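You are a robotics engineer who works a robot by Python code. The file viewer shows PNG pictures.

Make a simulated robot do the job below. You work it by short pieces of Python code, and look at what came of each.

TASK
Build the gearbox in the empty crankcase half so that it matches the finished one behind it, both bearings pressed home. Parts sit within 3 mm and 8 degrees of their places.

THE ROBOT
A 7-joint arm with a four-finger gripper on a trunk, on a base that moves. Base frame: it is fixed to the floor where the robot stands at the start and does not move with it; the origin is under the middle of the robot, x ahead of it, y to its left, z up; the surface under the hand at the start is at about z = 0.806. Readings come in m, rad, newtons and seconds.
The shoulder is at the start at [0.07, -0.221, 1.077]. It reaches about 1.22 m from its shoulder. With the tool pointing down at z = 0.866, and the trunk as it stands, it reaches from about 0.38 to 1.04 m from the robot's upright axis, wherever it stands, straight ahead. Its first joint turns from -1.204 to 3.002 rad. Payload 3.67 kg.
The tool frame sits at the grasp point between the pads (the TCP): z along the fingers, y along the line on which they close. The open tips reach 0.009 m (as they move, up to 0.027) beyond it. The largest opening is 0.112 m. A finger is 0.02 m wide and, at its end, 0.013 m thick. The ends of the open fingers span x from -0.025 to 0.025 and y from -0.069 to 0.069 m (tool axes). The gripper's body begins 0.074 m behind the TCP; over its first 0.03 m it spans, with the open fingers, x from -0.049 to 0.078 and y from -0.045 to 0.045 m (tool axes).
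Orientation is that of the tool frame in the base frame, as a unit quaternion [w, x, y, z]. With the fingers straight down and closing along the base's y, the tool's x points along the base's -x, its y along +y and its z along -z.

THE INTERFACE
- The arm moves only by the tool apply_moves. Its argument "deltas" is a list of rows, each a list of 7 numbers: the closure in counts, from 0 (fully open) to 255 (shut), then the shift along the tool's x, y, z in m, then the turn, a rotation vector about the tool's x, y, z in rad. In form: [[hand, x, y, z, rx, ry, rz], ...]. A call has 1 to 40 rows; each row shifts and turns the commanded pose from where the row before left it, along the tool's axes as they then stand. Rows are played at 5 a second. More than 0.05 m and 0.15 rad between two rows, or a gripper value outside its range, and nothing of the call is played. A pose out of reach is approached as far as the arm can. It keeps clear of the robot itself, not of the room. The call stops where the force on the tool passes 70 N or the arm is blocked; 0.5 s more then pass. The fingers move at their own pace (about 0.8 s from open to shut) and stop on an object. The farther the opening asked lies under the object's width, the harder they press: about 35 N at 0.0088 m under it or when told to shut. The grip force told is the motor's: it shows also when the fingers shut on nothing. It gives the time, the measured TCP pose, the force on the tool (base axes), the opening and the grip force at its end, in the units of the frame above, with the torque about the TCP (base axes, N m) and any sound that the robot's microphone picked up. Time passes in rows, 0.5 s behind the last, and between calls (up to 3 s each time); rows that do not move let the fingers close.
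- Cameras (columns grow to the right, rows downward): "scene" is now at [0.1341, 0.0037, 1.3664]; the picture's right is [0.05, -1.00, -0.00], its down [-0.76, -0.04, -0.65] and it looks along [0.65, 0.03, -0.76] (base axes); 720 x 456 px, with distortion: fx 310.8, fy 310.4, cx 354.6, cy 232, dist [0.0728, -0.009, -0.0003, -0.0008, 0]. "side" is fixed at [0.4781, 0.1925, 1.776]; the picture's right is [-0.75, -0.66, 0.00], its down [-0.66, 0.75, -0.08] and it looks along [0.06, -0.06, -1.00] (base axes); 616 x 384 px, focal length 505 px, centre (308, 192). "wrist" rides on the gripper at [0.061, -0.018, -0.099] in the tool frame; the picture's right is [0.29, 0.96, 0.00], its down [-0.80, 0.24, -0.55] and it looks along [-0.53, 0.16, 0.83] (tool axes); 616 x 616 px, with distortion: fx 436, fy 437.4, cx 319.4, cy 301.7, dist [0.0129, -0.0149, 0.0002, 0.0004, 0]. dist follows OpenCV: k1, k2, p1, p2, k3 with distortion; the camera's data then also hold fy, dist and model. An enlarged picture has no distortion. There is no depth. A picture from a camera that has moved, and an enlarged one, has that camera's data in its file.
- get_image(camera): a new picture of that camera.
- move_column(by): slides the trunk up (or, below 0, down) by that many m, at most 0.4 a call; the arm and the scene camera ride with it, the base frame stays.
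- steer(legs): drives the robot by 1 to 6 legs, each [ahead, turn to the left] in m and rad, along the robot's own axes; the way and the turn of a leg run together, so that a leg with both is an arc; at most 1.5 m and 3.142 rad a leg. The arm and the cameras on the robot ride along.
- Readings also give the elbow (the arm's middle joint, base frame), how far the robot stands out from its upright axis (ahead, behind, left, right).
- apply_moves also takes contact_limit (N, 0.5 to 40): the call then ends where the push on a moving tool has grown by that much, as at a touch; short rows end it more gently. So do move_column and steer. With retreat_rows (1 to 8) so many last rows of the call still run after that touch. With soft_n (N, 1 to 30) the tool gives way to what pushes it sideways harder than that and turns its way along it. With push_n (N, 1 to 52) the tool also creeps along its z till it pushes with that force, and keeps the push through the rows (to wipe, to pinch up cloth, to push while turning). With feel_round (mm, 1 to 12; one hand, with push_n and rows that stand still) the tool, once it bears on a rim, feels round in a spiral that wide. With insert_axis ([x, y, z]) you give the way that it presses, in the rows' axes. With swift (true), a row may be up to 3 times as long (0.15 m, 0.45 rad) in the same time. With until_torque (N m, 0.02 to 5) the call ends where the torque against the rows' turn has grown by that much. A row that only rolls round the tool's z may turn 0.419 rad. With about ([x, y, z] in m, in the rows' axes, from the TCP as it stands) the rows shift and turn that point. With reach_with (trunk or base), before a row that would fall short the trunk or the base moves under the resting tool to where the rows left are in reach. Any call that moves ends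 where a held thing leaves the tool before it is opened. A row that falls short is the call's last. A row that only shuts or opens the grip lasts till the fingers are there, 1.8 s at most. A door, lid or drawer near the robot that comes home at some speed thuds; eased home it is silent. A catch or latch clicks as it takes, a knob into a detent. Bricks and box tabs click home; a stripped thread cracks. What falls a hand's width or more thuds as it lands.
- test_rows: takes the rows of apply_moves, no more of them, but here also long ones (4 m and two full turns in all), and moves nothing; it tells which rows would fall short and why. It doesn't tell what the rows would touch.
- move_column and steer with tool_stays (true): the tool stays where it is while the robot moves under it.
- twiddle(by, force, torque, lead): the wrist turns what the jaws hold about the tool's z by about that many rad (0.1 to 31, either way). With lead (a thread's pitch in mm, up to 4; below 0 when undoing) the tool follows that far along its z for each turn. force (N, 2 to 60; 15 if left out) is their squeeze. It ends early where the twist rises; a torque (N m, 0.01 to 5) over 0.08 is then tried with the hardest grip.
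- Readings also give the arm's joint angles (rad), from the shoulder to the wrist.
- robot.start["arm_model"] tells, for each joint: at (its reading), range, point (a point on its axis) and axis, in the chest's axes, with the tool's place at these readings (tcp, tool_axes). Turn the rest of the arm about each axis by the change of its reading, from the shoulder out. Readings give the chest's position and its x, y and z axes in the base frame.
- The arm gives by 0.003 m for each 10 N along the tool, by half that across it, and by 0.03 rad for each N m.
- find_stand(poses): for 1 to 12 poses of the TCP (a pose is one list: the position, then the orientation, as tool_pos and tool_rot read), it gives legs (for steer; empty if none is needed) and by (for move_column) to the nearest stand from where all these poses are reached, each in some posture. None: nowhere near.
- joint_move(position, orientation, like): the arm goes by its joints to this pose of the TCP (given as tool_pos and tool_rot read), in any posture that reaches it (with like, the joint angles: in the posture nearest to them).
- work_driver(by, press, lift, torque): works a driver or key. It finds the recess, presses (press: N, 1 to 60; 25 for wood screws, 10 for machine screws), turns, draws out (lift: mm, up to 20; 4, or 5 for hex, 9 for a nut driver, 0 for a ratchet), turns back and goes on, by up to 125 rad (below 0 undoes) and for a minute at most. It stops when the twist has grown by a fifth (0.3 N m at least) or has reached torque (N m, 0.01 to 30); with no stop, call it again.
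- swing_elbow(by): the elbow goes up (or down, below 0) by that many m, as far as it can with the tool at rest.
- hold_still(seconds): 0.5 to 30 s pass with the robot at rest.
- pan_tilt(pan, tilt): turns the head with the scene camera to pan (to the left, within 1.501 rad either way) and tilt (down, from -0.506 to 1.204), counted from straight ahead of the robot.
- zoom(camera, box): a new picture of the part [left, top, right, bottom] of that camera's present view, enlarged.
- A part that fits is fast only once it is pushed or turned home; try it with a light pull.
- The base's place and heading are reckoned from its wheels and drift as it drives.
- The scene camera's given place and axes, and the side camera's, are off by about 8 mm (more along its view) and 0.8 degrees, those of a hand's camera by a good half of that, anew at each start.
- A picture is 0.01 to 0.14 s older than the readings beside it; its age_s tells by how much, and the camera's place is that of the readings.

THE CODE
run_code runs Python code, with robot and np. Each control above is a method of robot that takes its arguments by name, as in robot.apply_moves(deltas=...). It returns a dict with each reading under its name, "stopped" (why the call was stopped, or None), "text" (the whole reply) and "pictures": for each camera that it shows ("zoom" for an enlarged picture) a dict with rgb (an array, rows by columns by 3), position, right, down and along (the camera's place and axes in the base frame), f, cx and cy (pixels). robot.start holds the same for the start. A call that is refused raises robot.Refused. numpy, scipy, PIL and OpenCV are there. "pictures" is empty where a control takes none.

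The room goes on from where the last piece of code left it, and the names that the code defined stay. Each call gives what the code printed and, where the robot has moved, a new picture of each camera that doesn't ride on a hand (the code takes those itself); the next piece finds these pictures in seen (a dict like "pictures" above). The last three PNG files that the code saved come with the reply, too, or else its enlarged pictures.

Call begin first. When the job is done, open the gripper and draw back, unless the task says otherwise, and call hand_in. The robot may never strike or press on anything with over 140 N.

Request:
begin()

```text
The code runs in /workdir/runs/start0.
time: 0.0
tool_pos: [0.614, -0.1603, 1.1162]
tool_rot: [0.0, 0.0, 1.0, -0.001]
ft_force: [0.4, -0.1, 0.7]
torque: [-0.02, 0.01, -0.02]
width: 0.1119
grasp_force: 0.1
joint angles: [2.939, 0.094, 0.194, 1.988, -0.157, -0.976, 0.26]
elbow: [0.2077, -0.2629, 1.5771]
trunk travel left (down, up): [-0.525, 0.315]
robot x, y, heading: [-0.0014, 0.0008, -0.001]
stands out: [0.677, 0.28, 0.3, 0.332]
chest position: [-0.0007, -0.0016, 1.0778]
chest axes: [[1.0, 0.0, -0.0001], [0.0, 1.0, 0.0003], [0.0001, -0.0003, 1.0]]
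head pan, tilt: [0.049, 0.867]
at 0 s; pictures: scene, side
```

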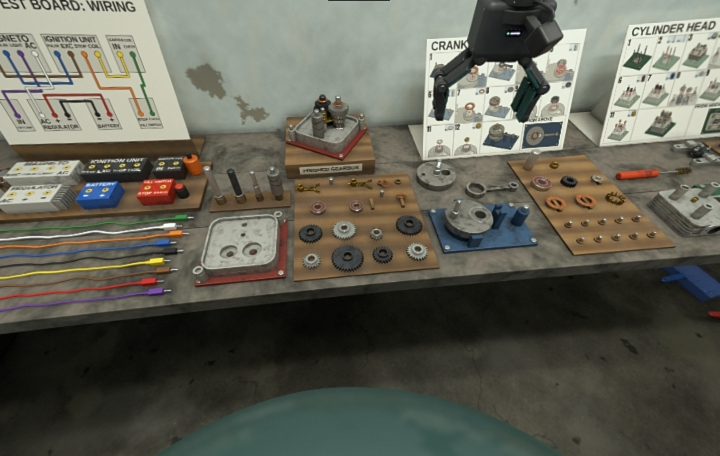

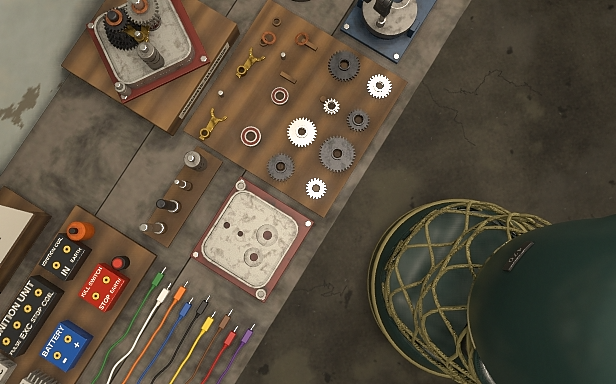

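```python
from PIL import Image
import cv2, json
print(robot.start.keys())
print(robot.start['arm_model'])
def save(p,name):
    Image.fromarray(p['rgb']).save(name)
r=robot.zoom(camera='scene',box=[275,85,385,185]); save(r['pictures']['zoom'],'a.png'); print(r['text'])
r=robot.zoom(camera='side',box=[70,0,220,120]); save(r['pictures']['zoom'],'b.png')
r=robot.zoom(camera='scene',box=[185,155,445,295]); save(r['pictures']['zoom'],'c.png')
print(r['pictures']['zoom'].keys(), r['pictures']['zoom']['rgb'].shape)
```

```text
dict_keys(['stopped', 'text', 'time', 'tool_pos', 'tool_rot', 'ft_force', 'torque', 'width', 'grasp_force', 'joint angles', 'elbow', 'trunk travel left (down, up)', 'robot x, y, heading', 'stands out', 'chest position', 'chest axes', 'head pan, tilt', 'pictures', 'arm_model'])
{'at': [2.93844, 0.09407, 0.19443, 1.98845, -0.15656, -0.97599, 0.26075], 'range': [[-1.15192, 2.96706], [-0.40143, 2.56563], [-2.56563, 2.56563], [0.03491, 2.51327], [-2.86234, 2.86234], [-2.00713, 2.00713], [-3.00197, 3.00197]], 'point': [[0.0699, -0.1359, 0.0001], [0.0699, -0.2212, 0.0002], [0.1012, -0.2358, 0.1523], [0.2095, -0.2628, 0.5006], [0.3535, -0.2302, 0.4445], [0.6147, -0.1605, 0.2617], [0.6147, -0.1605, 0.2067]], 'axis': [[0.0, -1.0, 0.0003], [0.9795, -0.0001, -0.2017], [0.2008, -0.0936, 0.9752], [-0.1707, 0.9768, 0.1289], [0.8003, 0.2138, -0.5602], [0.2583, -0.9661, 0.0003], [0.0002, -0.0002, -1.0]], 'slides': [False, False, False, False, False, False, False], 'tcp': [0.6147, -0.1605, 0.0402], 'tool_axes': [[-1.0, -0.0005, -0.0002], [-0.0005, 1.0, -0.0002], [0.0002, -0.0002, -1.0]]}
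4.65 times; it has an f, cx and cy of its own
dict_keys(['position', 'right', 'down', 'along', 'f', 'cx', 'cy', 'age_s', 'rgb']) (456, 720, 3)
at 0 s; pictures: a.png, b.png, c.png
```

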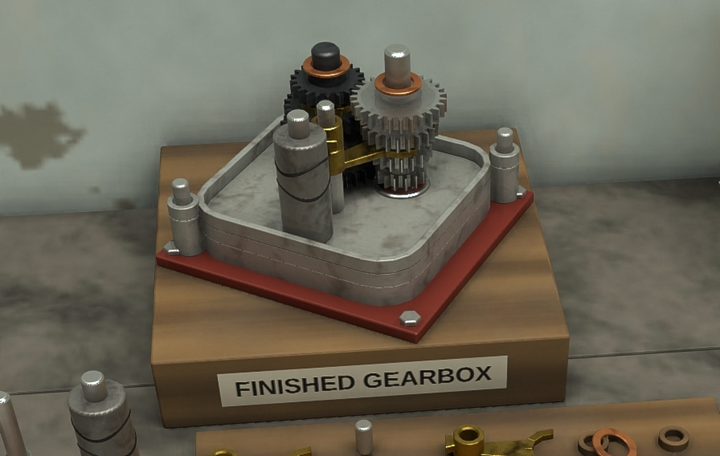

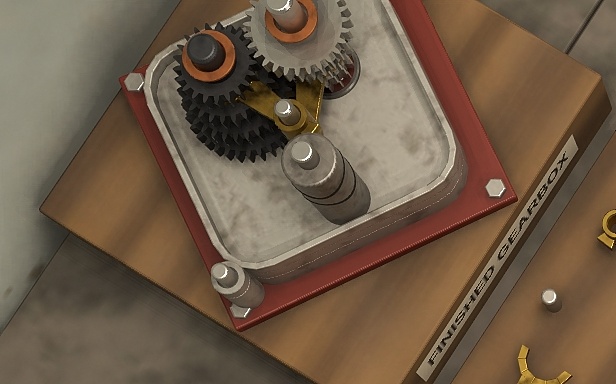

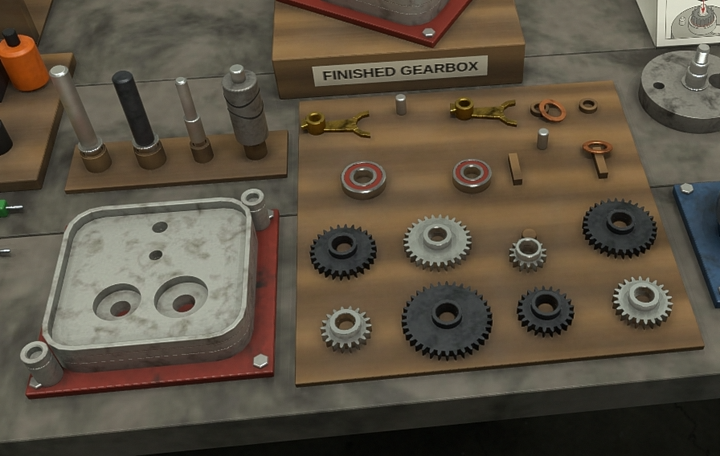

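```python
r=robot.zoom(camera='side',box=[180,0,340,110]); save(r['pictures']['zoom'],'a.png')
r=robot.zoom(camera='side',box=[235,40,415,210]); save(r['pictures']['zoom'],'b.png')
r=robot.zoom(camera='side',box=[120,140,330,310]); save(r['pictures']['zoom'],'c.png')
```

```text
at 0 s; pictures: a.png, b.png, c.png
```

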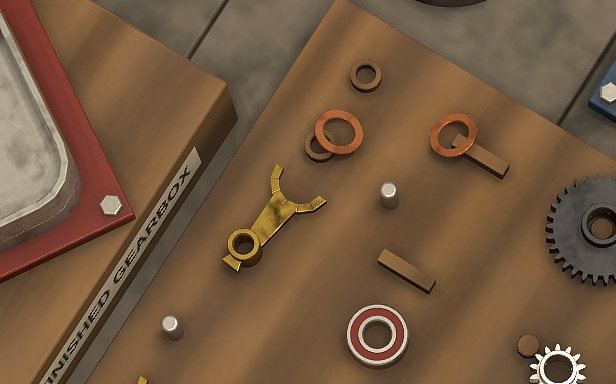

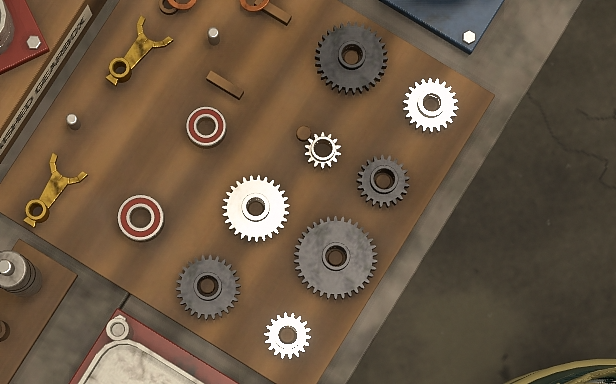

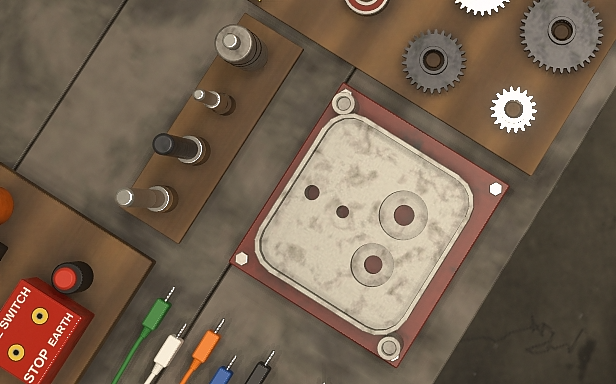

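```python
r=robot.zoom(camera='scene',box=[200,160,295,220]); save(r['pictures']['zoom'],'a.png')
r=robot.zoom(camera='scene',box=[290,165,420,220]); save(r['pictures']['zoom'],'b.png')
r=robot.zoom(camera='scene',box=[295,88,365,148]); save(r['pictures']['zoom'],'c.png')
```

```text
at 0 s; pictures: a.png, b.png, c.png
```

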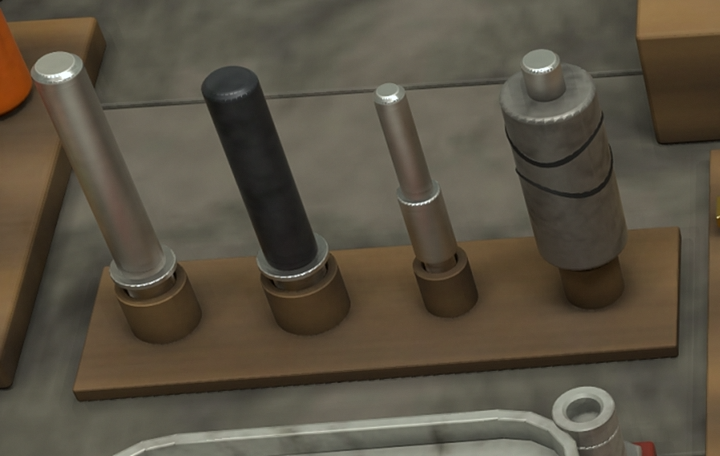

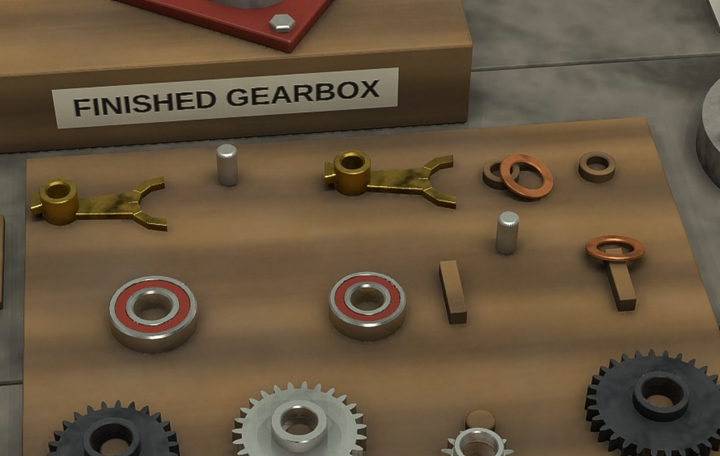

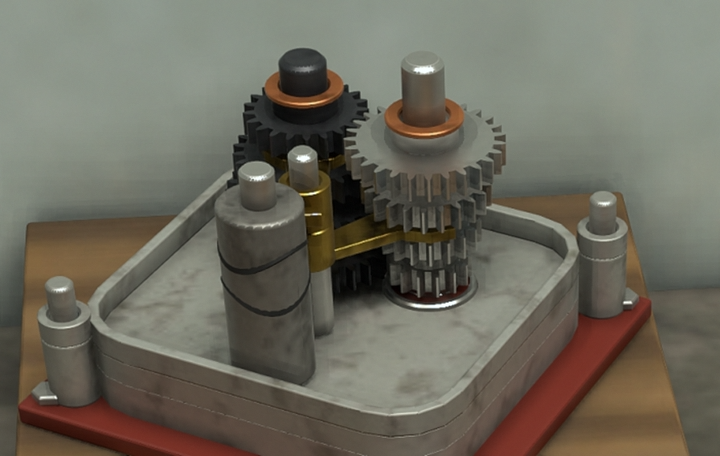

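```python
import time, pickle
from scipy.spatial.transform import Rotation as Rot
np.set_printoptions(precision=4,suppress=True,linewidth=150)
def q2R(q): return Rot.from_quat([q[1],q[2],q[3],q[0]]).as_matrix()
def R2q(R):
    q=Rot.from_matrix(R).as_quat(); return [float(q[3]),float(q[0]),float(q[1]),float(q[2])]
def camK(p):
    K=np.array([[p['f'],0,p['cx']],[0,p.get('fy',p['f']),p['cy']],[0,0,1.]]); d=np.array(p.get('dist',[0,0,0,0,0]),float)
    return K,d
def camR(p):
    R=np.array([p['right'],p['down'],p['along']],float).T
    U,S,Vt=np.linalg.svd(R); return U@Vt
def ray(p,u,v):
    K,d=camK(p); n=cv2.undistortPoints(np.array([[[u,v]]],float),K,d)[0,0]
    w=camR(p)@np.array([n[0],n[1],1.]); return np.array(p['position'],float),w/np.linalg.norm(w)
def onz(p,u,v,z):
    o,w=ray(p,u,v); return o+w*(z-o[2])/w[2]
def proj(p,X):
    K,d=camK(p); X=np.atleast_2d(X); c=(X-np.array(p['position']))@camR(p)
    return cv2.projectPoints(c.reshape(-1,1,3).astype(float),np.zeros(3),np.zeros(3),K,d)[0].reshape(-1,2)
def tri(obs):
    A=np.zeros((3,3));b=np.zeros(3)
    for p,u,v in obs:
        o,w=ray(p,u,v); M=np.eye(3)-np.outer(w,w); A+=M;b+=M@o
    return np.linalg.solve(A,b)
S=robot.start['pictures']['side'];C=robot.start['pictures']['scene']
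for k in S: 
    if k!='rgb': print(k,S[k])
for n,(a,b) in dict(case_hole1=((257,235),(251,250)),case_hole2=((247,257),(229,252)),gearbig=((337,153),(347,257)),finished_drum=((143,37),(319,111)),drum=((190,158),(272,168)),bolt=((309,224),(281,274))).items():
    print(n,tri([(S,*a),(C,*b)]))
r=robot.get_image(camera='wrist'); W=r['pictures']['wrist']; save(W,'a.png')
for k in W:
    if k!='rgb': print(k,W[k])
print(r.keys())
```

```text
position [0.4781 0.1925 1.776 ]
right [-0.7491 -0.6625  0.    ]
down [-0.6602  0.7464 -0.0835]
along [ 0.0553 -0.0626 -0.9965]
f 504.6
cx 308.0
cy 192.0
age_s 0.043
case_hole1 [0.5507 0.2593 0.7974]
case_hole2 [0.5365 0.3022 0.806 ]
gearbig [0.5397 0.0388 0.8009]
finished_drum [0.9088 0.132  0.9415]
drum [0.7224 0.2299 0.8957]
bolt [0.4891 0.1775 0.7995]
position [ 0.5558 -0.1809  1.2165]
right [-0.2874  0.9578  0.0008]
down [0.7974 0.2388 0.5541]
along [ 0.5305  0.1599 -0.8325]
f 436.0
cx 319.4
cy 301.7
fy 437.4
dist [ 0.0129 -0.0149  0.0002  0.0004  0.    ]
model radial
age_s 0.021
dict_keys(['stopped', 'text', 'taken', 'pictures'])
at 0 s; pictures: a.png
```

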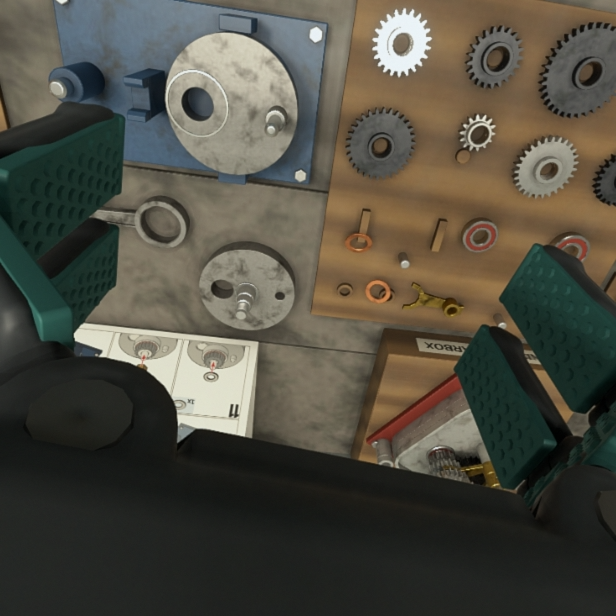

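```python
ST=dict(robot.start)
HAND=0
def upd(r):
    global ST
    for k,v in r.items():
        if k not in('pictures',): ST[k]=v
    return r
def pos(): return np.array(ST['tool_pos'],float)
def rot(): return q2R(ST['tool_rot'])
def Rz(a): return Rot.from_rotvec([0,0,a]).as_matrix()
def Ry(a): return Rot.from_rotvec([0,a,0]).as_matrix()
def Rx(a): return Rot.from_rotvec([a,0,0]).as_matrix()
R0=np.diag([-1.,1,-1])
def down(yaw_deg=0): return Rz(np.radians(yaw_deg))@R0
def rows_between(p0,R0_,p1,R1,hand,step=0.03,astep=0.12,nmin=1):
    dp=np.array(p1)-p0; rv=Rot.from_matrix(R0_.T@R1).as_rotvec()
    n=int(max(nmin,np.ceil(np.linalg.norm(dp)/step),np.ceil(np.linalg.norm(rv)/astep)))
    rows=[];R=R0_.copy()
    for i in range(n):
        rows.append([hand]+list(map(float,R.T@dp/n))+list(map(float,rv/n)))
        R=R@Rot.from_rotvec(rv/n).as_matrix()
    return rows
def brief(r=None):
    s=ST; R=rot()
    print('pos',np.round(pos(),4),'z_ax',np.round(R[:,2],3),'yaw %.1f'%np.degrees(np.arctan2(-R[1,0],-R[0,0])),'F',s.get('ft_force'),'T',s.get('torque'),'w',s.get('width'),'g',s.get('grasp_force'),'stop',s.get('stopped'))
def mv(rows,**kw):
    r=upd(robot.apply_moves(deltas=rows,**kw))
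    if r.get('stopped') or 'sound' in r['text'] or 'heard' in r['text']: print('>>',r['text'])
    return r
def goto(p,R=None,hand=None,step=0.03,astep=0.12,fix=0,**kw):
    global HAND
    if hand is not None: HAND=hand
    if R is None: R=rot()
    rows=rows_between(pos(),rot(),np.array(p,float),R,HAND,step,astep)
    r=None
    for i in range(0,len(rows),40):
        r=mv(rows[i:i+40],**kw)
        if r['stopped']: return r
    for k in range(fix):
        r=mv(rows_between(pos(),rot(),np.array(p,float),R,HAND,step,astep))
    return r
r=robot.zoom(camera='scene',box=[410,0,590,130]); save(r['pictures']['zoom'],'a.png')
print(robot.test_rows(deltas=rows_between(pos(),rot(),[0.62,0.05,1.05],down(0),0))['text'])
print(robot.find_stand(poses=[[0.55,0.28,0.83]+R2q(down(0)),[0.9,0.1,1.1]+R2q(down(0)),[0.55,0.28,1.0]+R2q(down(90)),[0.55,0.28,0.83]+R2q(down(-90)),[0.72,0.35,0.9]+R2q(down(0)),[0.55,-0.05,0.82]+R2q(down(0))])['text'])
```

```text
every row is in reach
legs: [[0.0, 1.107], [0.1677, 0.0], [0.0, -1.107]]
by: 0.0
at 0 s; pictures: scene, side, a.png
```

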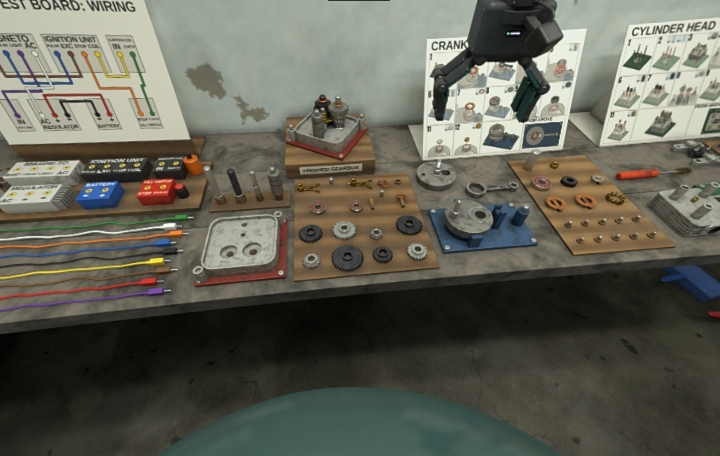

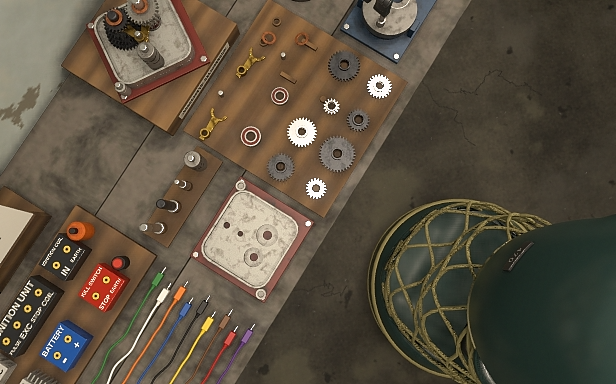

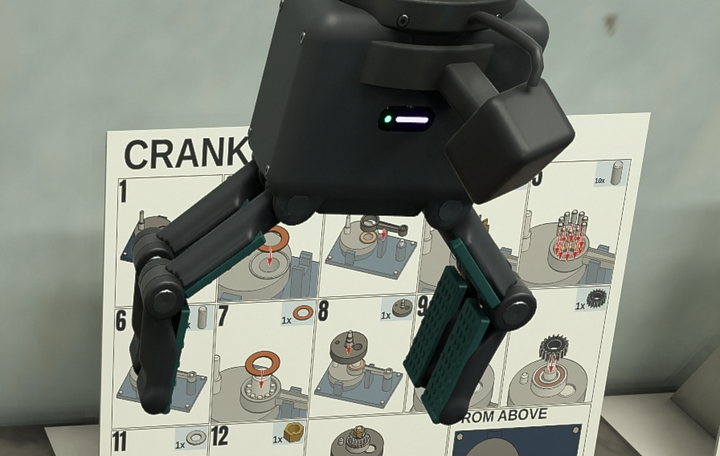

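```python
def test(p,R):
    rows=rows_between(pos(),rot(),np.array(p),R,0,step=0.1,astep=0.3)
    return robot.test_rows(deltas=rows)['text']
for p in [[0.55,0.28,0.83],[0.55,0.28,1.0],[0.72,0.38,0.9],[0.72,0.38,1.0],[0.75,0.0,0.83],[0.53,-0.03,0.83],[0.85,0.1,1.1]]:
    for y in [-90,-45,0,45,90,135]:
        print(p,y,test(p,down(y))[:230].replace('\n',' | '))
```

```text
[0.55, 0.28, 0.83] -90 every row is in reach
[0.55, 0.28, 0.83] -45 every row is in reach
[0.55, 0.28, 0.83] 0 every row is in reach
[0.55, 0.28, 0.83] 45 every row is in reach
[0.55, 0.28, 0.83] 90 every row is in reach
[0.55, 0.28, 0.83] 135 every row is in reach
[0.55, 0.28, 1.0] -90 every row is in reach
[0.55, 0.28, 1.0] -45 every row is in reach
[0.55, 0.28, 1.0] 0 every row is in reach
[0.55, 0.28, 1.0] 45 every row is in reach
[0.55, 0.28, 1.0] 90 every row is in reach
[0.55, 0.28, 1.0] 135 every row is in reach
[0.72, 0.38, 0.9] -90 every row is in reach
[0.72, 0.38, 0.9] -45 every row is in reach
[0.72, 0.38, 0.9] 0 every row is in reach
[0.72, 0.38, 0.9] 45 every row is in reach
[0.72, 0.38, 0.9] 90 every row is in reach
[0.72, 0.38, 0.9] 135 every row is in reach
[0.72, 0.38, 1.0] -90 every row is in reach
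[0.72, 0.38, 1.0] -45 every row is in reach
[0.72, 0.38, 1.0] 0 every row is in reach
[0.72, 0.38, 1.0] 45 every row is in reach
[0.72, 0.38, 1.0] 90 every row is in reach
[0.72, 0.38, 1.0] 135 every row is in reach
[0.75, 0.0, 0.83] -90 every row is in reach
[0.75, 0.0, 0.83] -45 every row is in reach
[0.75, 0.0, 0.83] 0 every row is in reach
[0.75, 0.0, 0.83] 45 every row is in reach
[0.75, 0.0, 0.83] 90 every row is in reach
[0.75, 0.0, 0.83] 135 every row is in reach
[0.53, -0.03, 0.83] -90 every row is in reach
[0.53, -0.03, 0.83] -45 every row is in reach
[0.53, -0.03, 0.83] 0 every row is in reach
[0.53, -0.03, 0.83] 45 every row is in reach
[0.53, -0.03, 0.83] 90 every row is in reach
[0.53, -0.03, 0.83] 135 every row is in reach
[0.85, 0.1, 1.1] -90 every row is in reach
[0.85, 0.1, 1.1] -45 every row is in reach
[0.85, 0.1, 1.1] 0 every row is in reach
[0.85, 0.1, 1.1] 45 every row is in reach
[0.85, 0.1, 1.1] 90 every row is in reach
[0.85, 0.1, 1.1] 135 every row is in reach
at 0 s; pictures: scene, side
```

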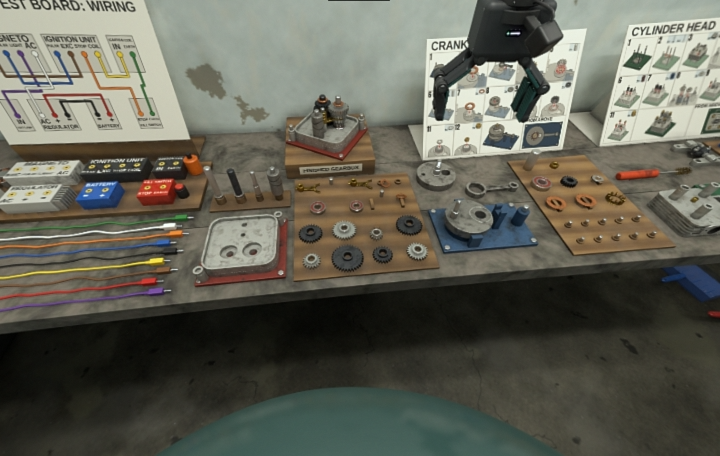

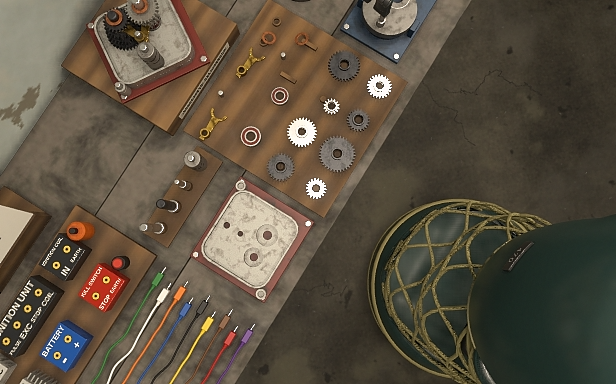

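```python
print(repr(robot.start['tool_rot']),repr(robot.start['tool_pos']), repr(W['position']),repr(W['right']))
PICS={}
def snap(name,show=None,cam='wrist'):
    r=robot.get_image(camera=cam); p=r['pictures'][cam]
    p['tp']=pos().copy(); p['tR']=rot().copy(); p['width']=ST['width']; p['cam']=cam
    PICS[name]=p
    if show: save(p,show)
    return p
snap('s0')
goto([0.60,0.05,1.05],down(0)); brief(); robot.hold_still(seconds=0.5); snap('t1','a.png')
goto([0.54,0.27,1.02],down(0)); brief(); upd(robot.hold_still(seconds=0.5)); brief(); snap('t2','b.png')
print(ST['text'])
```

```text
[0.0, 0.0, 1.0, -0.001] [0.614, -0.1603, 1.1162] array([ 0.5558, -0.1809,  1.2165]) array([-0.2874,  0.9578,  0.0008])
pos [0.6005 0.0498 1.0524] z_ax [ 0.    -0.004 -1.   ] yaw -0.0 F [-0.6, -0.6, 0.1] T [0.03, 0.02, 0.01] w 0.1119 g 0.1 stop None
pos [0.5409 0.2699 1.0183] z_ax [-0.    -0.002 -1.   ] yaw -0.1 F [-0.5, 0.4, 1.1] T [-0.02, 0.01, 0.01] w 0.1119 g 0.2 stop None
pos [0.5404 0.2694 1.0182] z_ax [ 0.     0.004 -1.   ] yaw -0.0 F [0.2, 0.5, 0.0] T [0.0, 0.01, 0.03] w 0.1119 g 0.0 stop None
time: 5.2
tool_pos: [0.5404, 0.2694, 1.0182]
tool_rot: [0.0, 0.0, 1.0, 0.002]
ft_force: [0.2, 0.5, 0.0]
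mean force: [0.28, -0.06, -0.08]
torque: [0.0, 0.01, 0.03]
width: 0.1119
grasp_force: 0.0
joint angles: [2.621, -0.216, 0.883, 1.747, -0.337, -0.925, 1.08]
elbow: [0.3403, -0.0816, 1.5003]
trunk travel left (down, up): [-0.525, 0.315]
robot x, y, heading: [-0.0014, 0.0008, -0.001]
stands out: [0.605, 0.28, 0.348, 0.302]
chest position: [0.0004, -0.0005, 1.0764]
chest axes: [[1.0, 0.0001, -0.0001], [-0.0001, 1.0, 0.0002], [0.0001, -0.0002, 1.0]]
head pan, tilt: [0.049, 0.867]
at 5 s; pictures: scene, side, a.png, b.png
```

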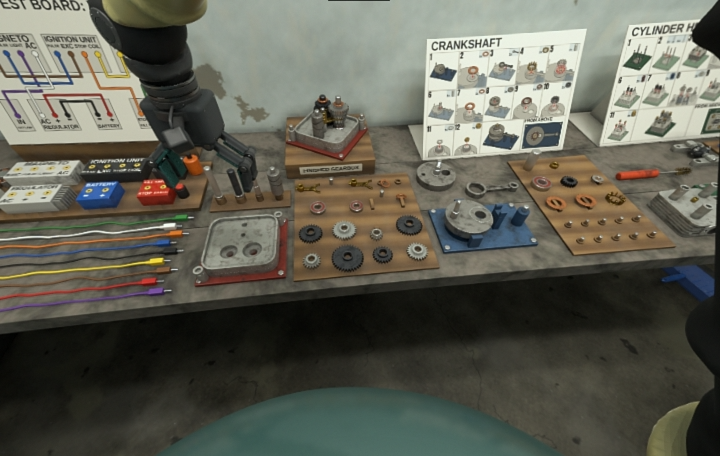

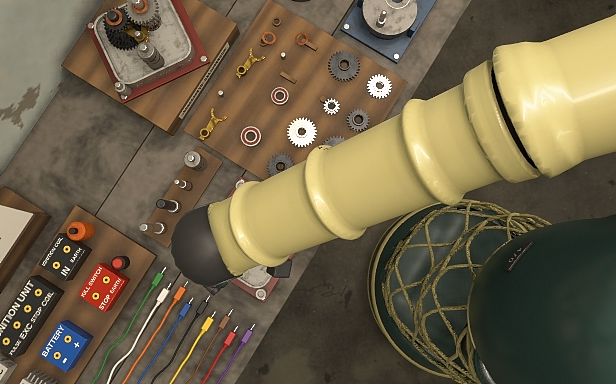

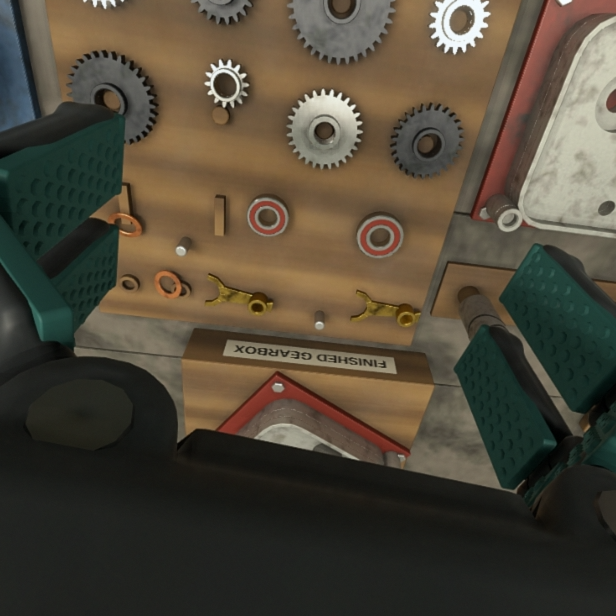

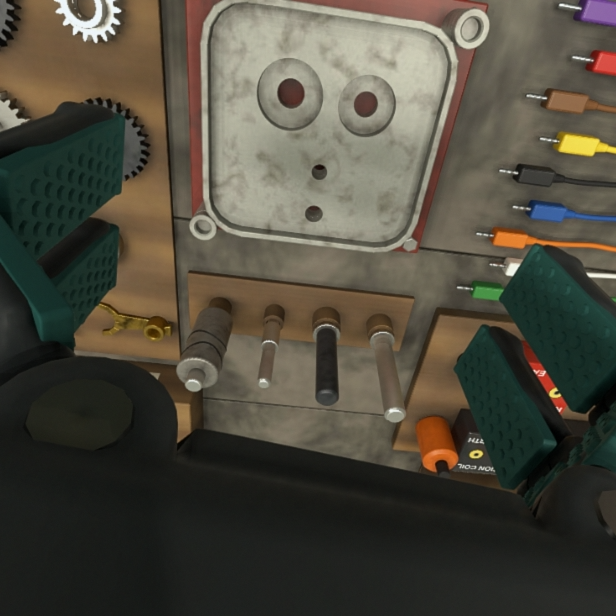

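```python
CP=pos().copy(); CR=down(0)
LOG=[]
def apply_cmd(rows):
    global CP,CR
    for row in rows:
        CP=CP+CR@np.array(row[1:4]); CR=CR@Rot.from_rotvec(row[4:7]).as_matrix()
def resid():
    return pos()-CP, Rot.from_matrix(rot()@CR.T).as_rotvec()
def mv(rows,**kw):
    global CP,CR
    r=upd(robot.apply_moves(deltas=rows,**kw))
    special=any(k in kw for k in('push_n','soft_n','feel_round','about'))
    if r.get('stopped') or special:
        print('>>',r.get('stopped')); 
        CP=pos().copy()
        if special: CR=rot().copy()
    else:
        apply_cmd(rows); LOG.append((CP.copy(),CR.copy(),pos(),rot()))
    extra=[l for l in r['text'].split('\n') if not any(l.startswith(k) for k in('time','tool_','ft_force','torque','width','grasp_force','joint an','elbow','trunk tr','robot x','stands','chest','head pan','mean force'))]
    if extra: print('EXTRA:',extra)
    return r
def goto(p=None,R=None,hand=None,step=0.03,astep=0.12,settle=0,**kw):
    global HAND
    if hand is not None: HAND=hand
    if R is None: R=CR
    if p is None: p=CP
    rows=rows_between(CP,CR,np.array(p,float),R,HAND,step,astep)+[[HAND,0,0,0,0,0,0]]*settle
    r=None
    for i in range(0,len(rows),40):
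        r=mv(rows[i:i+40],**kw)
        if r['stopped']: return r
    return r
def rs():
    a,b=resid(); print('  resid mm',np.round(a*1000,1),'mrad',np.round(b*1000,1))
def snap(name,show=None,cam='wrist'):
    r=robot.get_image(camera=cam); p=r['pictures'][cam]
    p['tp']=pos().copy(); p['tR']=rot().copy(); p['width']=ST['width']; p['cam']=cam; p['CP']=CP.copy(); p['CR']=CR.copy(); p['q']=ST['joint angles']
    PICS[name]=p
    if show: save(p,show)
    return p
views=[([0.50,0.29,0.98],0),([0.56,0.22,1.0],45),([0.60,0.24,1.0],90),([0.60,0.33,1.02],-45),([0.60,0.33,1.02],-90),([0.60,0.2,1.02],-60),([0.55,0.14,1.0],0),([0.50,0.03,0.98],0),([0.60,0.03,0.98],0),([0.62,0.1,0.98],-90),([0.70,0.1,1.0],-90)]
for i,(p,y) in enumerate(views):
    goto(p,down(y),settle=2); rs(); snap('c%d'%i)
def montage(names,fn,cols=3,sc=1.0):
    ims=[PICS[n]['rgb'] if isinstance(n,str) else n for n in names]
    h,w=ims[0].shape[:2]
    rowsn=(len(ims)+cols-1)//cols
    M=np.zeros((rowsn*h,cols*w,3),np.uint8)
    for i,im in enumerate(ims): M[i//cols*h:i//cols*h+im.shape[0],i%cols*w:i%cols*w+im.shape[1]]=im
    if sc!=1: M=cv2.resize(M,None,fx=sc,fy=sc,interpolation=cv2.INTER_AREA)
    Image.fromarray(M).save(fn)
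montage(['c%d'%i for i in range(6)],'a.png'); montage(['c%d'%i for i in range(6,11)],'b.png')
```

```text
EXTRA: ["joints allow a turn about the tool's z of: [0.0, -4.712]"]
  resid mm [-0.1  1.3  0.6] mrad [2. 0. 0.]
EXTRA: ["joints allow a turn about the tool's z of: [1.745, -3.84]"]
  resid mm [0.6 0.9 2. ] mrad [ 9.7 -2.5  3.1]
EXTRA: ["joints allow a turn about the tool's z of: [2.269, -2.967]"]
  resid mm [-0.7  0.3  3.4] mrad [ 8.5  2.8 -2.8]
EXTRA: ["joints allow a turn about the tool's z of: [0.0, -5.411]"]
  resid mm [-2.2  0.4  2.7] mrad [7.1 1.4 1.4]
EXTRA: ["joints allow a turn about the tool's z of: [0.0, -6.109]"]
  resid mm [-1.7  0.9  2.6] mrad [ 5.7 -0.   2.8]
EXTRA: ["joints allow a turn about the tool's z of: [1.047, -5.585]"]
  resid mm [-0.6 -0.2  2.6] mrad [ 7.9 -2.3 -0. ]
EXTRA: ["joints allow a turn about the tool's z of: [2.269, -4.712]"]
  resid mm [-0.3  0.4  1.2] mrad [10.  0.  6.]
EXTRA: ["joints allow a turn about the tool's z of: [2.618, -4.712]"]
  resid mm [-2.6  0.1  1.4] mrad [10. -2.  2.]
EXTRA: ["joints allow a turn about the tool's z of: [2.618, -4.538]"]
  resid mm [ 0.1 -0.8  1.4] mrad [10. -2.  2.]
EXTRA: ["joints allow a turn about the tool's z of: [0.873, -6.109]"]
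  resid mm [-0.2  1.   2.7] mrad [2.8 2.8 2.8]
EXTRA: ["joints allow a turn about the tool's z of: [0.873, -5.934]"]
  resid mm [-1.2  0.8  2.6] mrad [4.2 1.4 5.7]
at 28 s; pictures: scene, side, a.png, b.png
```

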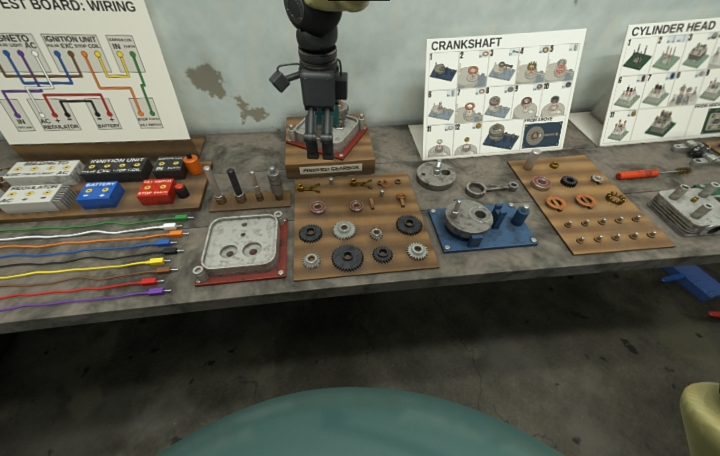

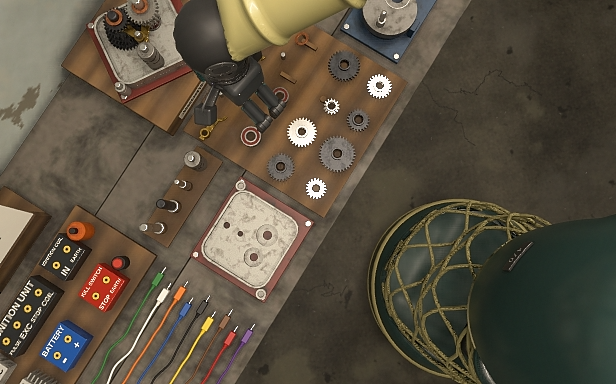

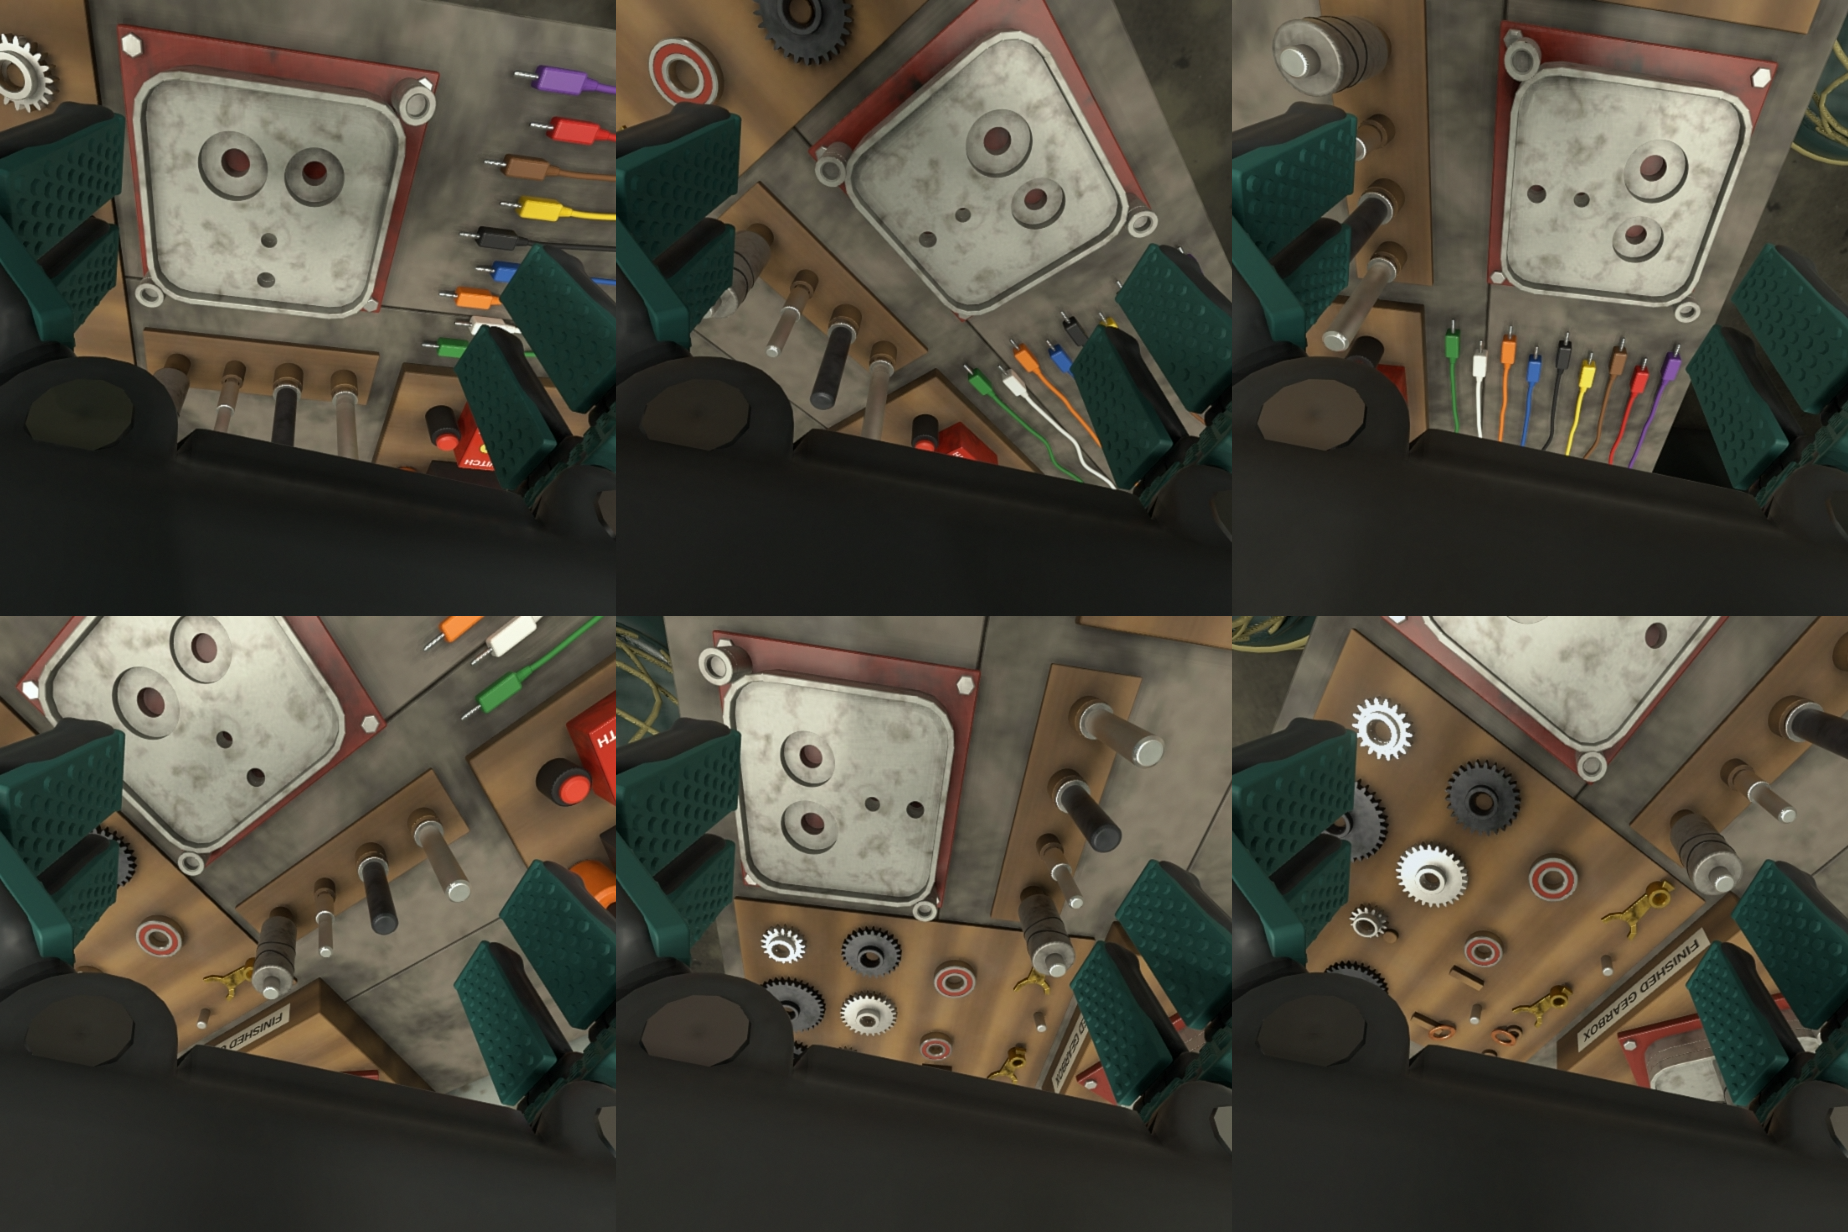

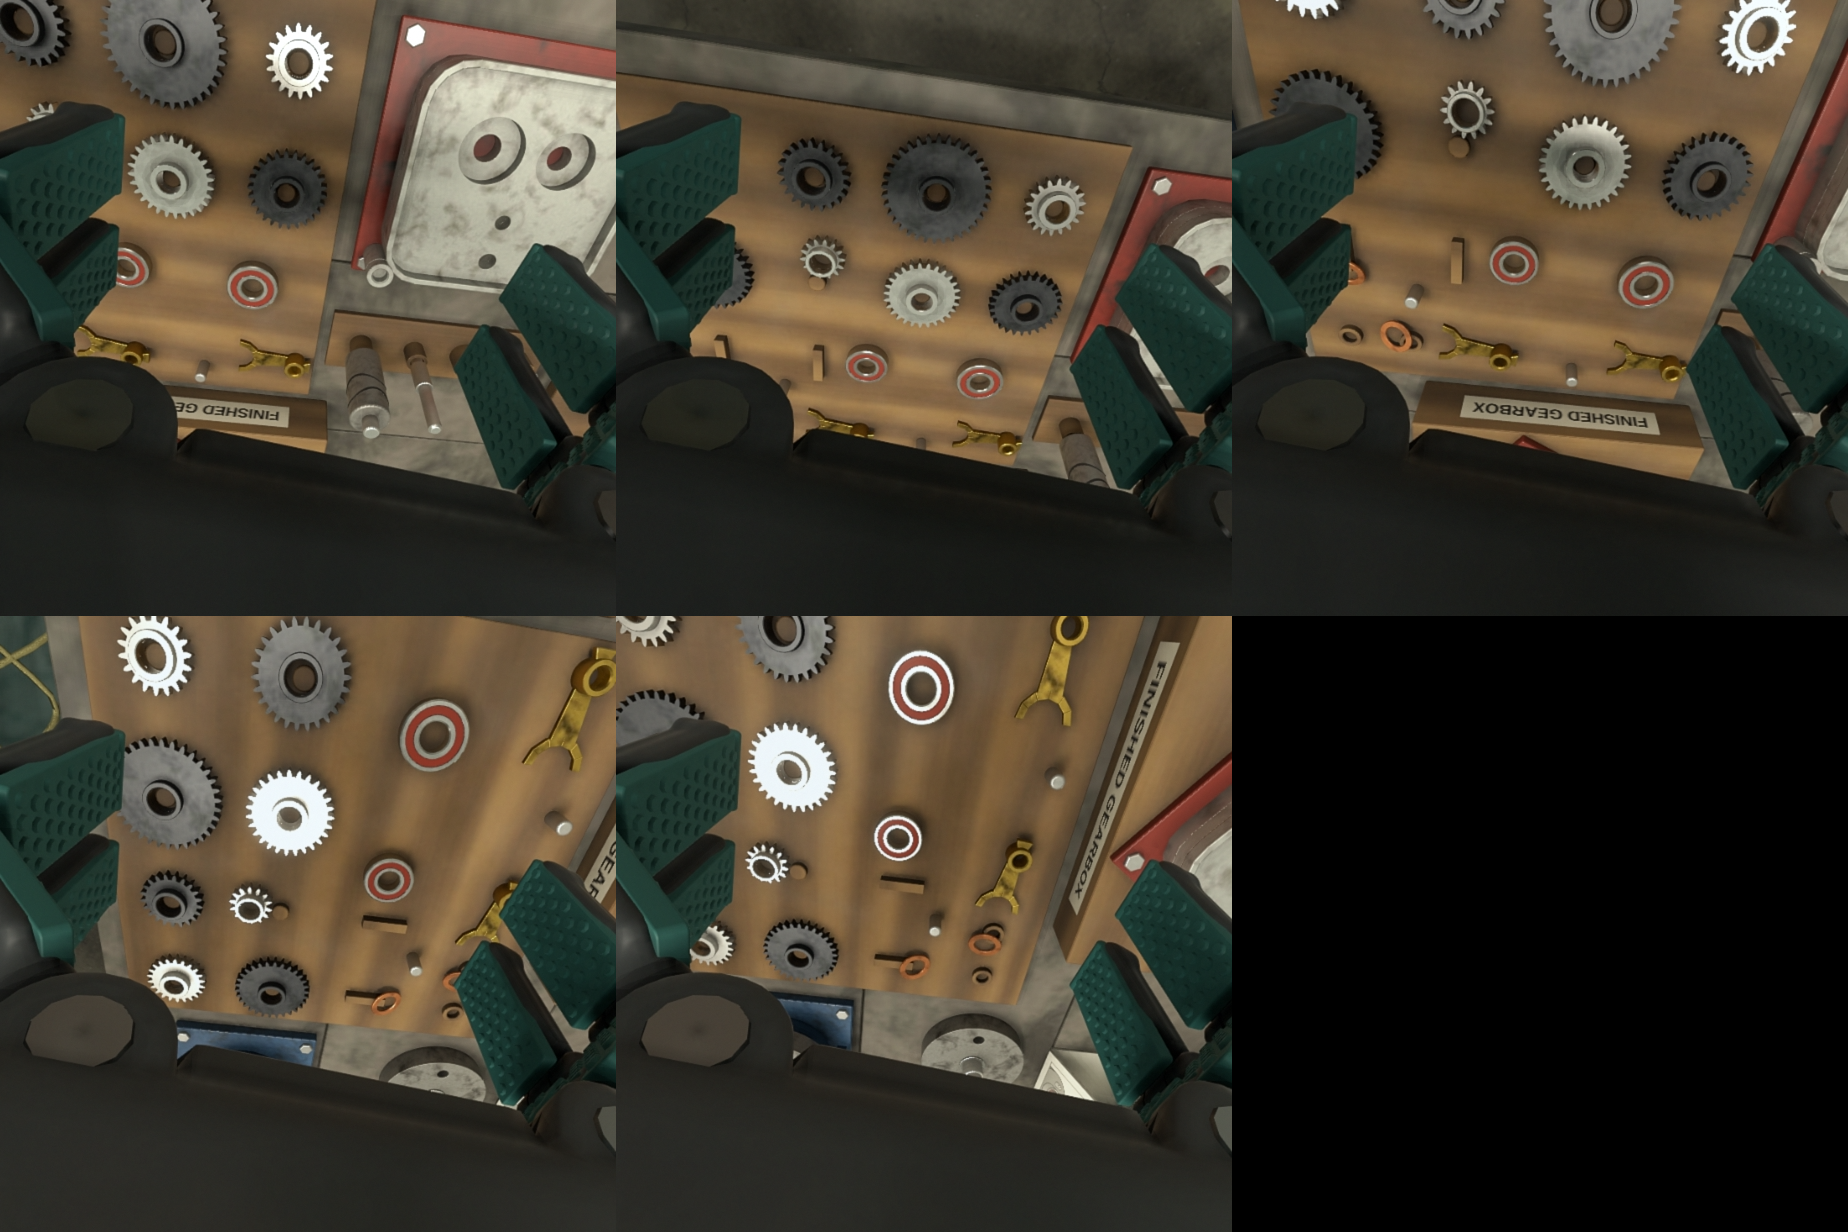

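```python
# nominal mount from the pictures
def mount_est():
    ts=[];Rs=[]
    for n,p in PICS.items():
        if p['cam']!='wrist' or n in('t1',): continue
        ts.append(p['tR'].T@(p['position']-p['tp'])); Rs.append(p['tR'].T@camR(p))
    return np.mean(ts,0),Rot.from_matrix(Rs).mean().as_matrix(),np.std(ts,0)
Mt,MR,sd=mount_est(); print(Mt,MR,sd)
from scipy.optimize import least_squares
def lookpose(cam,target,pix=(320,230)):
    d=np.array(target)-np.array(cam); d/=np.linalg.norm(d)
    v=MR@np.array([(pix[0]-319.4)/436,(pix[1]-301.7)/437.4,1]); v/=np.linalg.norm(v)
    f=lambda x: (Rz(x[0])@Ry(-x[1])@R0)@v-d
    s=least_squares(f,[np.arctan2(d[1],d[0]),0.5]).x
    R=Rz(s[0])@Ry(-s[1])@R0
    return np.array(cam)-R@Mt,R,np.degrees(s)
for n,(a,b) in dict(silver=((141,2),(338,99)),black=((113,17),(322,96)),rod=((140,32),(322,111))).items(): print(n,tri([(S,*a),(C,*b)]))
TG=np.array([0.95,0.10,0.92])
for cam in [(0.68,0.08,1.0),(0.72,-0.08,0.99),(0.80,0.30,1.06),(0.92,0.34,1.03)]:
    p,R,s=lookpose(cam,TG); print(cam,p,s,robot.test_rows(deltas=rows_between(CP,CR,p,R,0,0.1,0.3))['text'][:200])
```

```text
[ 0.0602 -0.0186 -0.0995] [[ 0.2878 -0.7974 -0.5304]
 [ 0.9577  0.2395  0.1596]
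 [-0.0002 -0.5539  0.8326]] [0.0014 0.0014 0.0005]
silver [0.9477 0.0876 0.954 ]
black [0.9686 0.1354 0.9495]
rod [0.9233 0.1273 0.9334]
(0.68, 0.08, 1.0) [0.7957 0.0927 0.9822] [-2.952 50.031] every row is in reach
(0.72, -0.08, 0.99) [ 0.8096 -0.0045  0.9783] [30.9586 53.0379] every row is in reach
(0.8, 0.3, 1.06) [0.8686 0.2145 1.017 ] [-61.0356  37.1334] every row is in reach
(0.92, 0.34, 1.03) [0.9377 0.2286 0.9963] [-90.4504  41.9704] would fall short: row 3 (row 3: joint 2 at its end (1 is at the shoulder); short by 0.054 m and 0.14 rad; no clear posture reaches the last pose from here; it does with the base 0.2 m ahead and 0.0 to
at 28 s; pictures: scene, side
```

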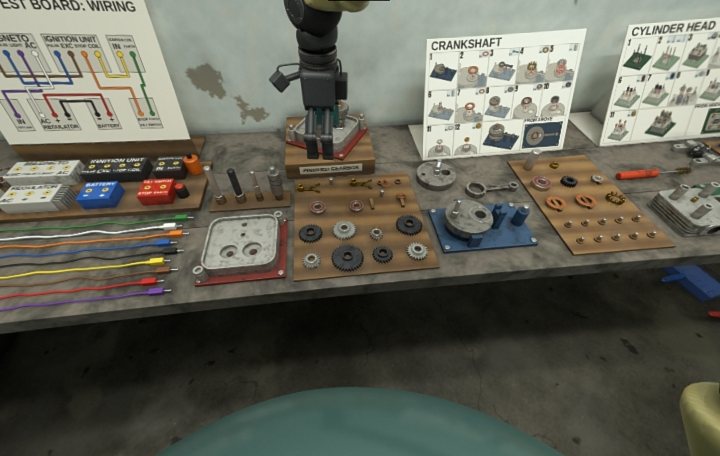

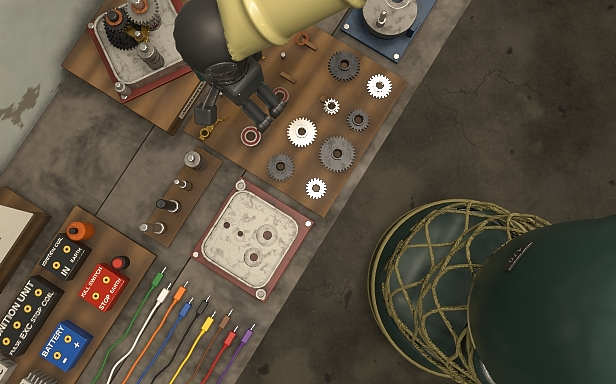

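```python
def zsnap(name,center,half,cam='wrist',show=None,rot180=False,base=None):
    # zoom around a world point (or pixel) ; half in px
    if len(center)==3:
        b=base if base is not None else robot.get_image(camera=cam)['pictures'][cam]
        u,v=proj(b,center)[0]
    else: u,v=center
    W_,H_={'wrist':(616,616),'scene':(720,456),'side':(616,384)}[cam]
    hx=half; hy=half*H_/W_
    u=min(max(u,hx),W_-hx); v=min(max(v,hy),H_-hy)
    r=robot.zoom(camera=cam,box=[int(u-hx),int(v-hy),int(u+hx),int(v+hy)]); p=r['pictures']['zoom']
    p['tp']=pos().copy(); p['tR']=rot().copy(); p['width']=ST['width']; p['cam']=cam; p['CP']=CP.copy(); p['CR']=CR.copy(); p['zoom']=True
    PICS[name]=p
    if show: Image.fromarray(p['rgb'][::-1,::-1] if rot180 else p['rgb']).save(show)
    return p
goto([0.68,0.09,1.03],down(0))
p,R,s=lookpose((0.68,0.08,0.99),TG); goto(p,R,settle=2); rs(); b=snap('f1'); z=zsnap('f1z',TG-[0.02,0,0.01],110,base=b,show='a.png',rot180=True)
print({k:v for k,v in z.items() if k!='rgb'}); print({k:v for k,v in b.items() if k!='rgb'})
p,R,s=lookpose((0.73,-0.07,0.98),TG); goto(p,R,settle=2); rs(); b=snap('f2','c.png'); zsnap('f2z',TG-[0.01,0,0.01],110,base=b,show='b.png',rot180=True);
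```

```text
EXTRA: ["joints allow a turn about the tool's z of: [2.443, -4.363]"]
EXTRA: ["joints allow a turn about the tool's z of: [1.92, -1.571]"]
  resid mm [-0.   0.7  0.3] mrad [ 8.4 -1.8  1. ]
{'position': array([0.6805, 0.0798, 0.991 ]), 'right': array([-0.1277,  0.9673, -0.2191]), 'down': array([0.0666, 0.2287, 0.9712]), 'along': array([ 0.9896,  0.1095, -0.0936]), 'f': 1221.7, 'cx': 284.0, 'cy': 583.0, 'age_s': 0.023, 'tp': array([0.7962, 0.0935, 0.9765]), 'tR': array([[-0.6133,  0.0493,  0.7883],
       [ 0.037 ,  0.9987, -0.0337],
       [-0.789 ,  0.0085, -0.6144]]), 'width': 0.1119, 'cam': 'wrist', 'CP': array([0.7962, 0.0928, 0.9762]), 'CR': array([[-0.6147,  0.0503,  0.7871],
       [ 0.031 ,  0.9987, -0.0397],
       [-0.7881, -0.    , -0.6155]]), 'zoom': True}
{'position': array([0.6805, 0.0798, 0.991 ]), 'right': array([-0.1277,  0.9673, -0.2191]), 'down': array([0.0666, 0.2287, 0.9712]), 'along': array([ 0.9896,  0.1095, -0.0936]), 'f': 436.0, 'cx': 319.4, 'cy': 301.7, 'fy': 437.4, 'dist': array([ 0.0129, -0.0149,  0.0002,  0.0004,  0.    ]), 'model': 'radial', 'age_s': 0.023, 'tp': array([0.7962, 0.0935, 0.9765]), 'tR': array([[-0.6133,  0.0493,  0.7883],
       [ 0.037 ,  0.9987, -0.0337],
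       [-0.789 ,  0.0085, -0.6144]]), 'width': 0.1119, 'cam': 'wrist', 'CP': array([0.7962, 0.0928, 0.9762]), 'CR': array([[-0.6147,  0.0503,  0.7871],
       [ 0.031 ,  0.9987, -0.0397],
       [-0.7881, -0.    , -0.6155]]), 'q': [2.354, 0.056, 0.761, 1.904, -2.03, -0.902, 2.103]}
EXTRA: ["joints allow a turn about the tool's z of: [2.618, -5.236]"]
  resid mm [ 0.1 -0.4  0.1] mrad [7.1 0.  1.4]
at 36 s; pictures: scene, side, a.png, c.png, b.png
```

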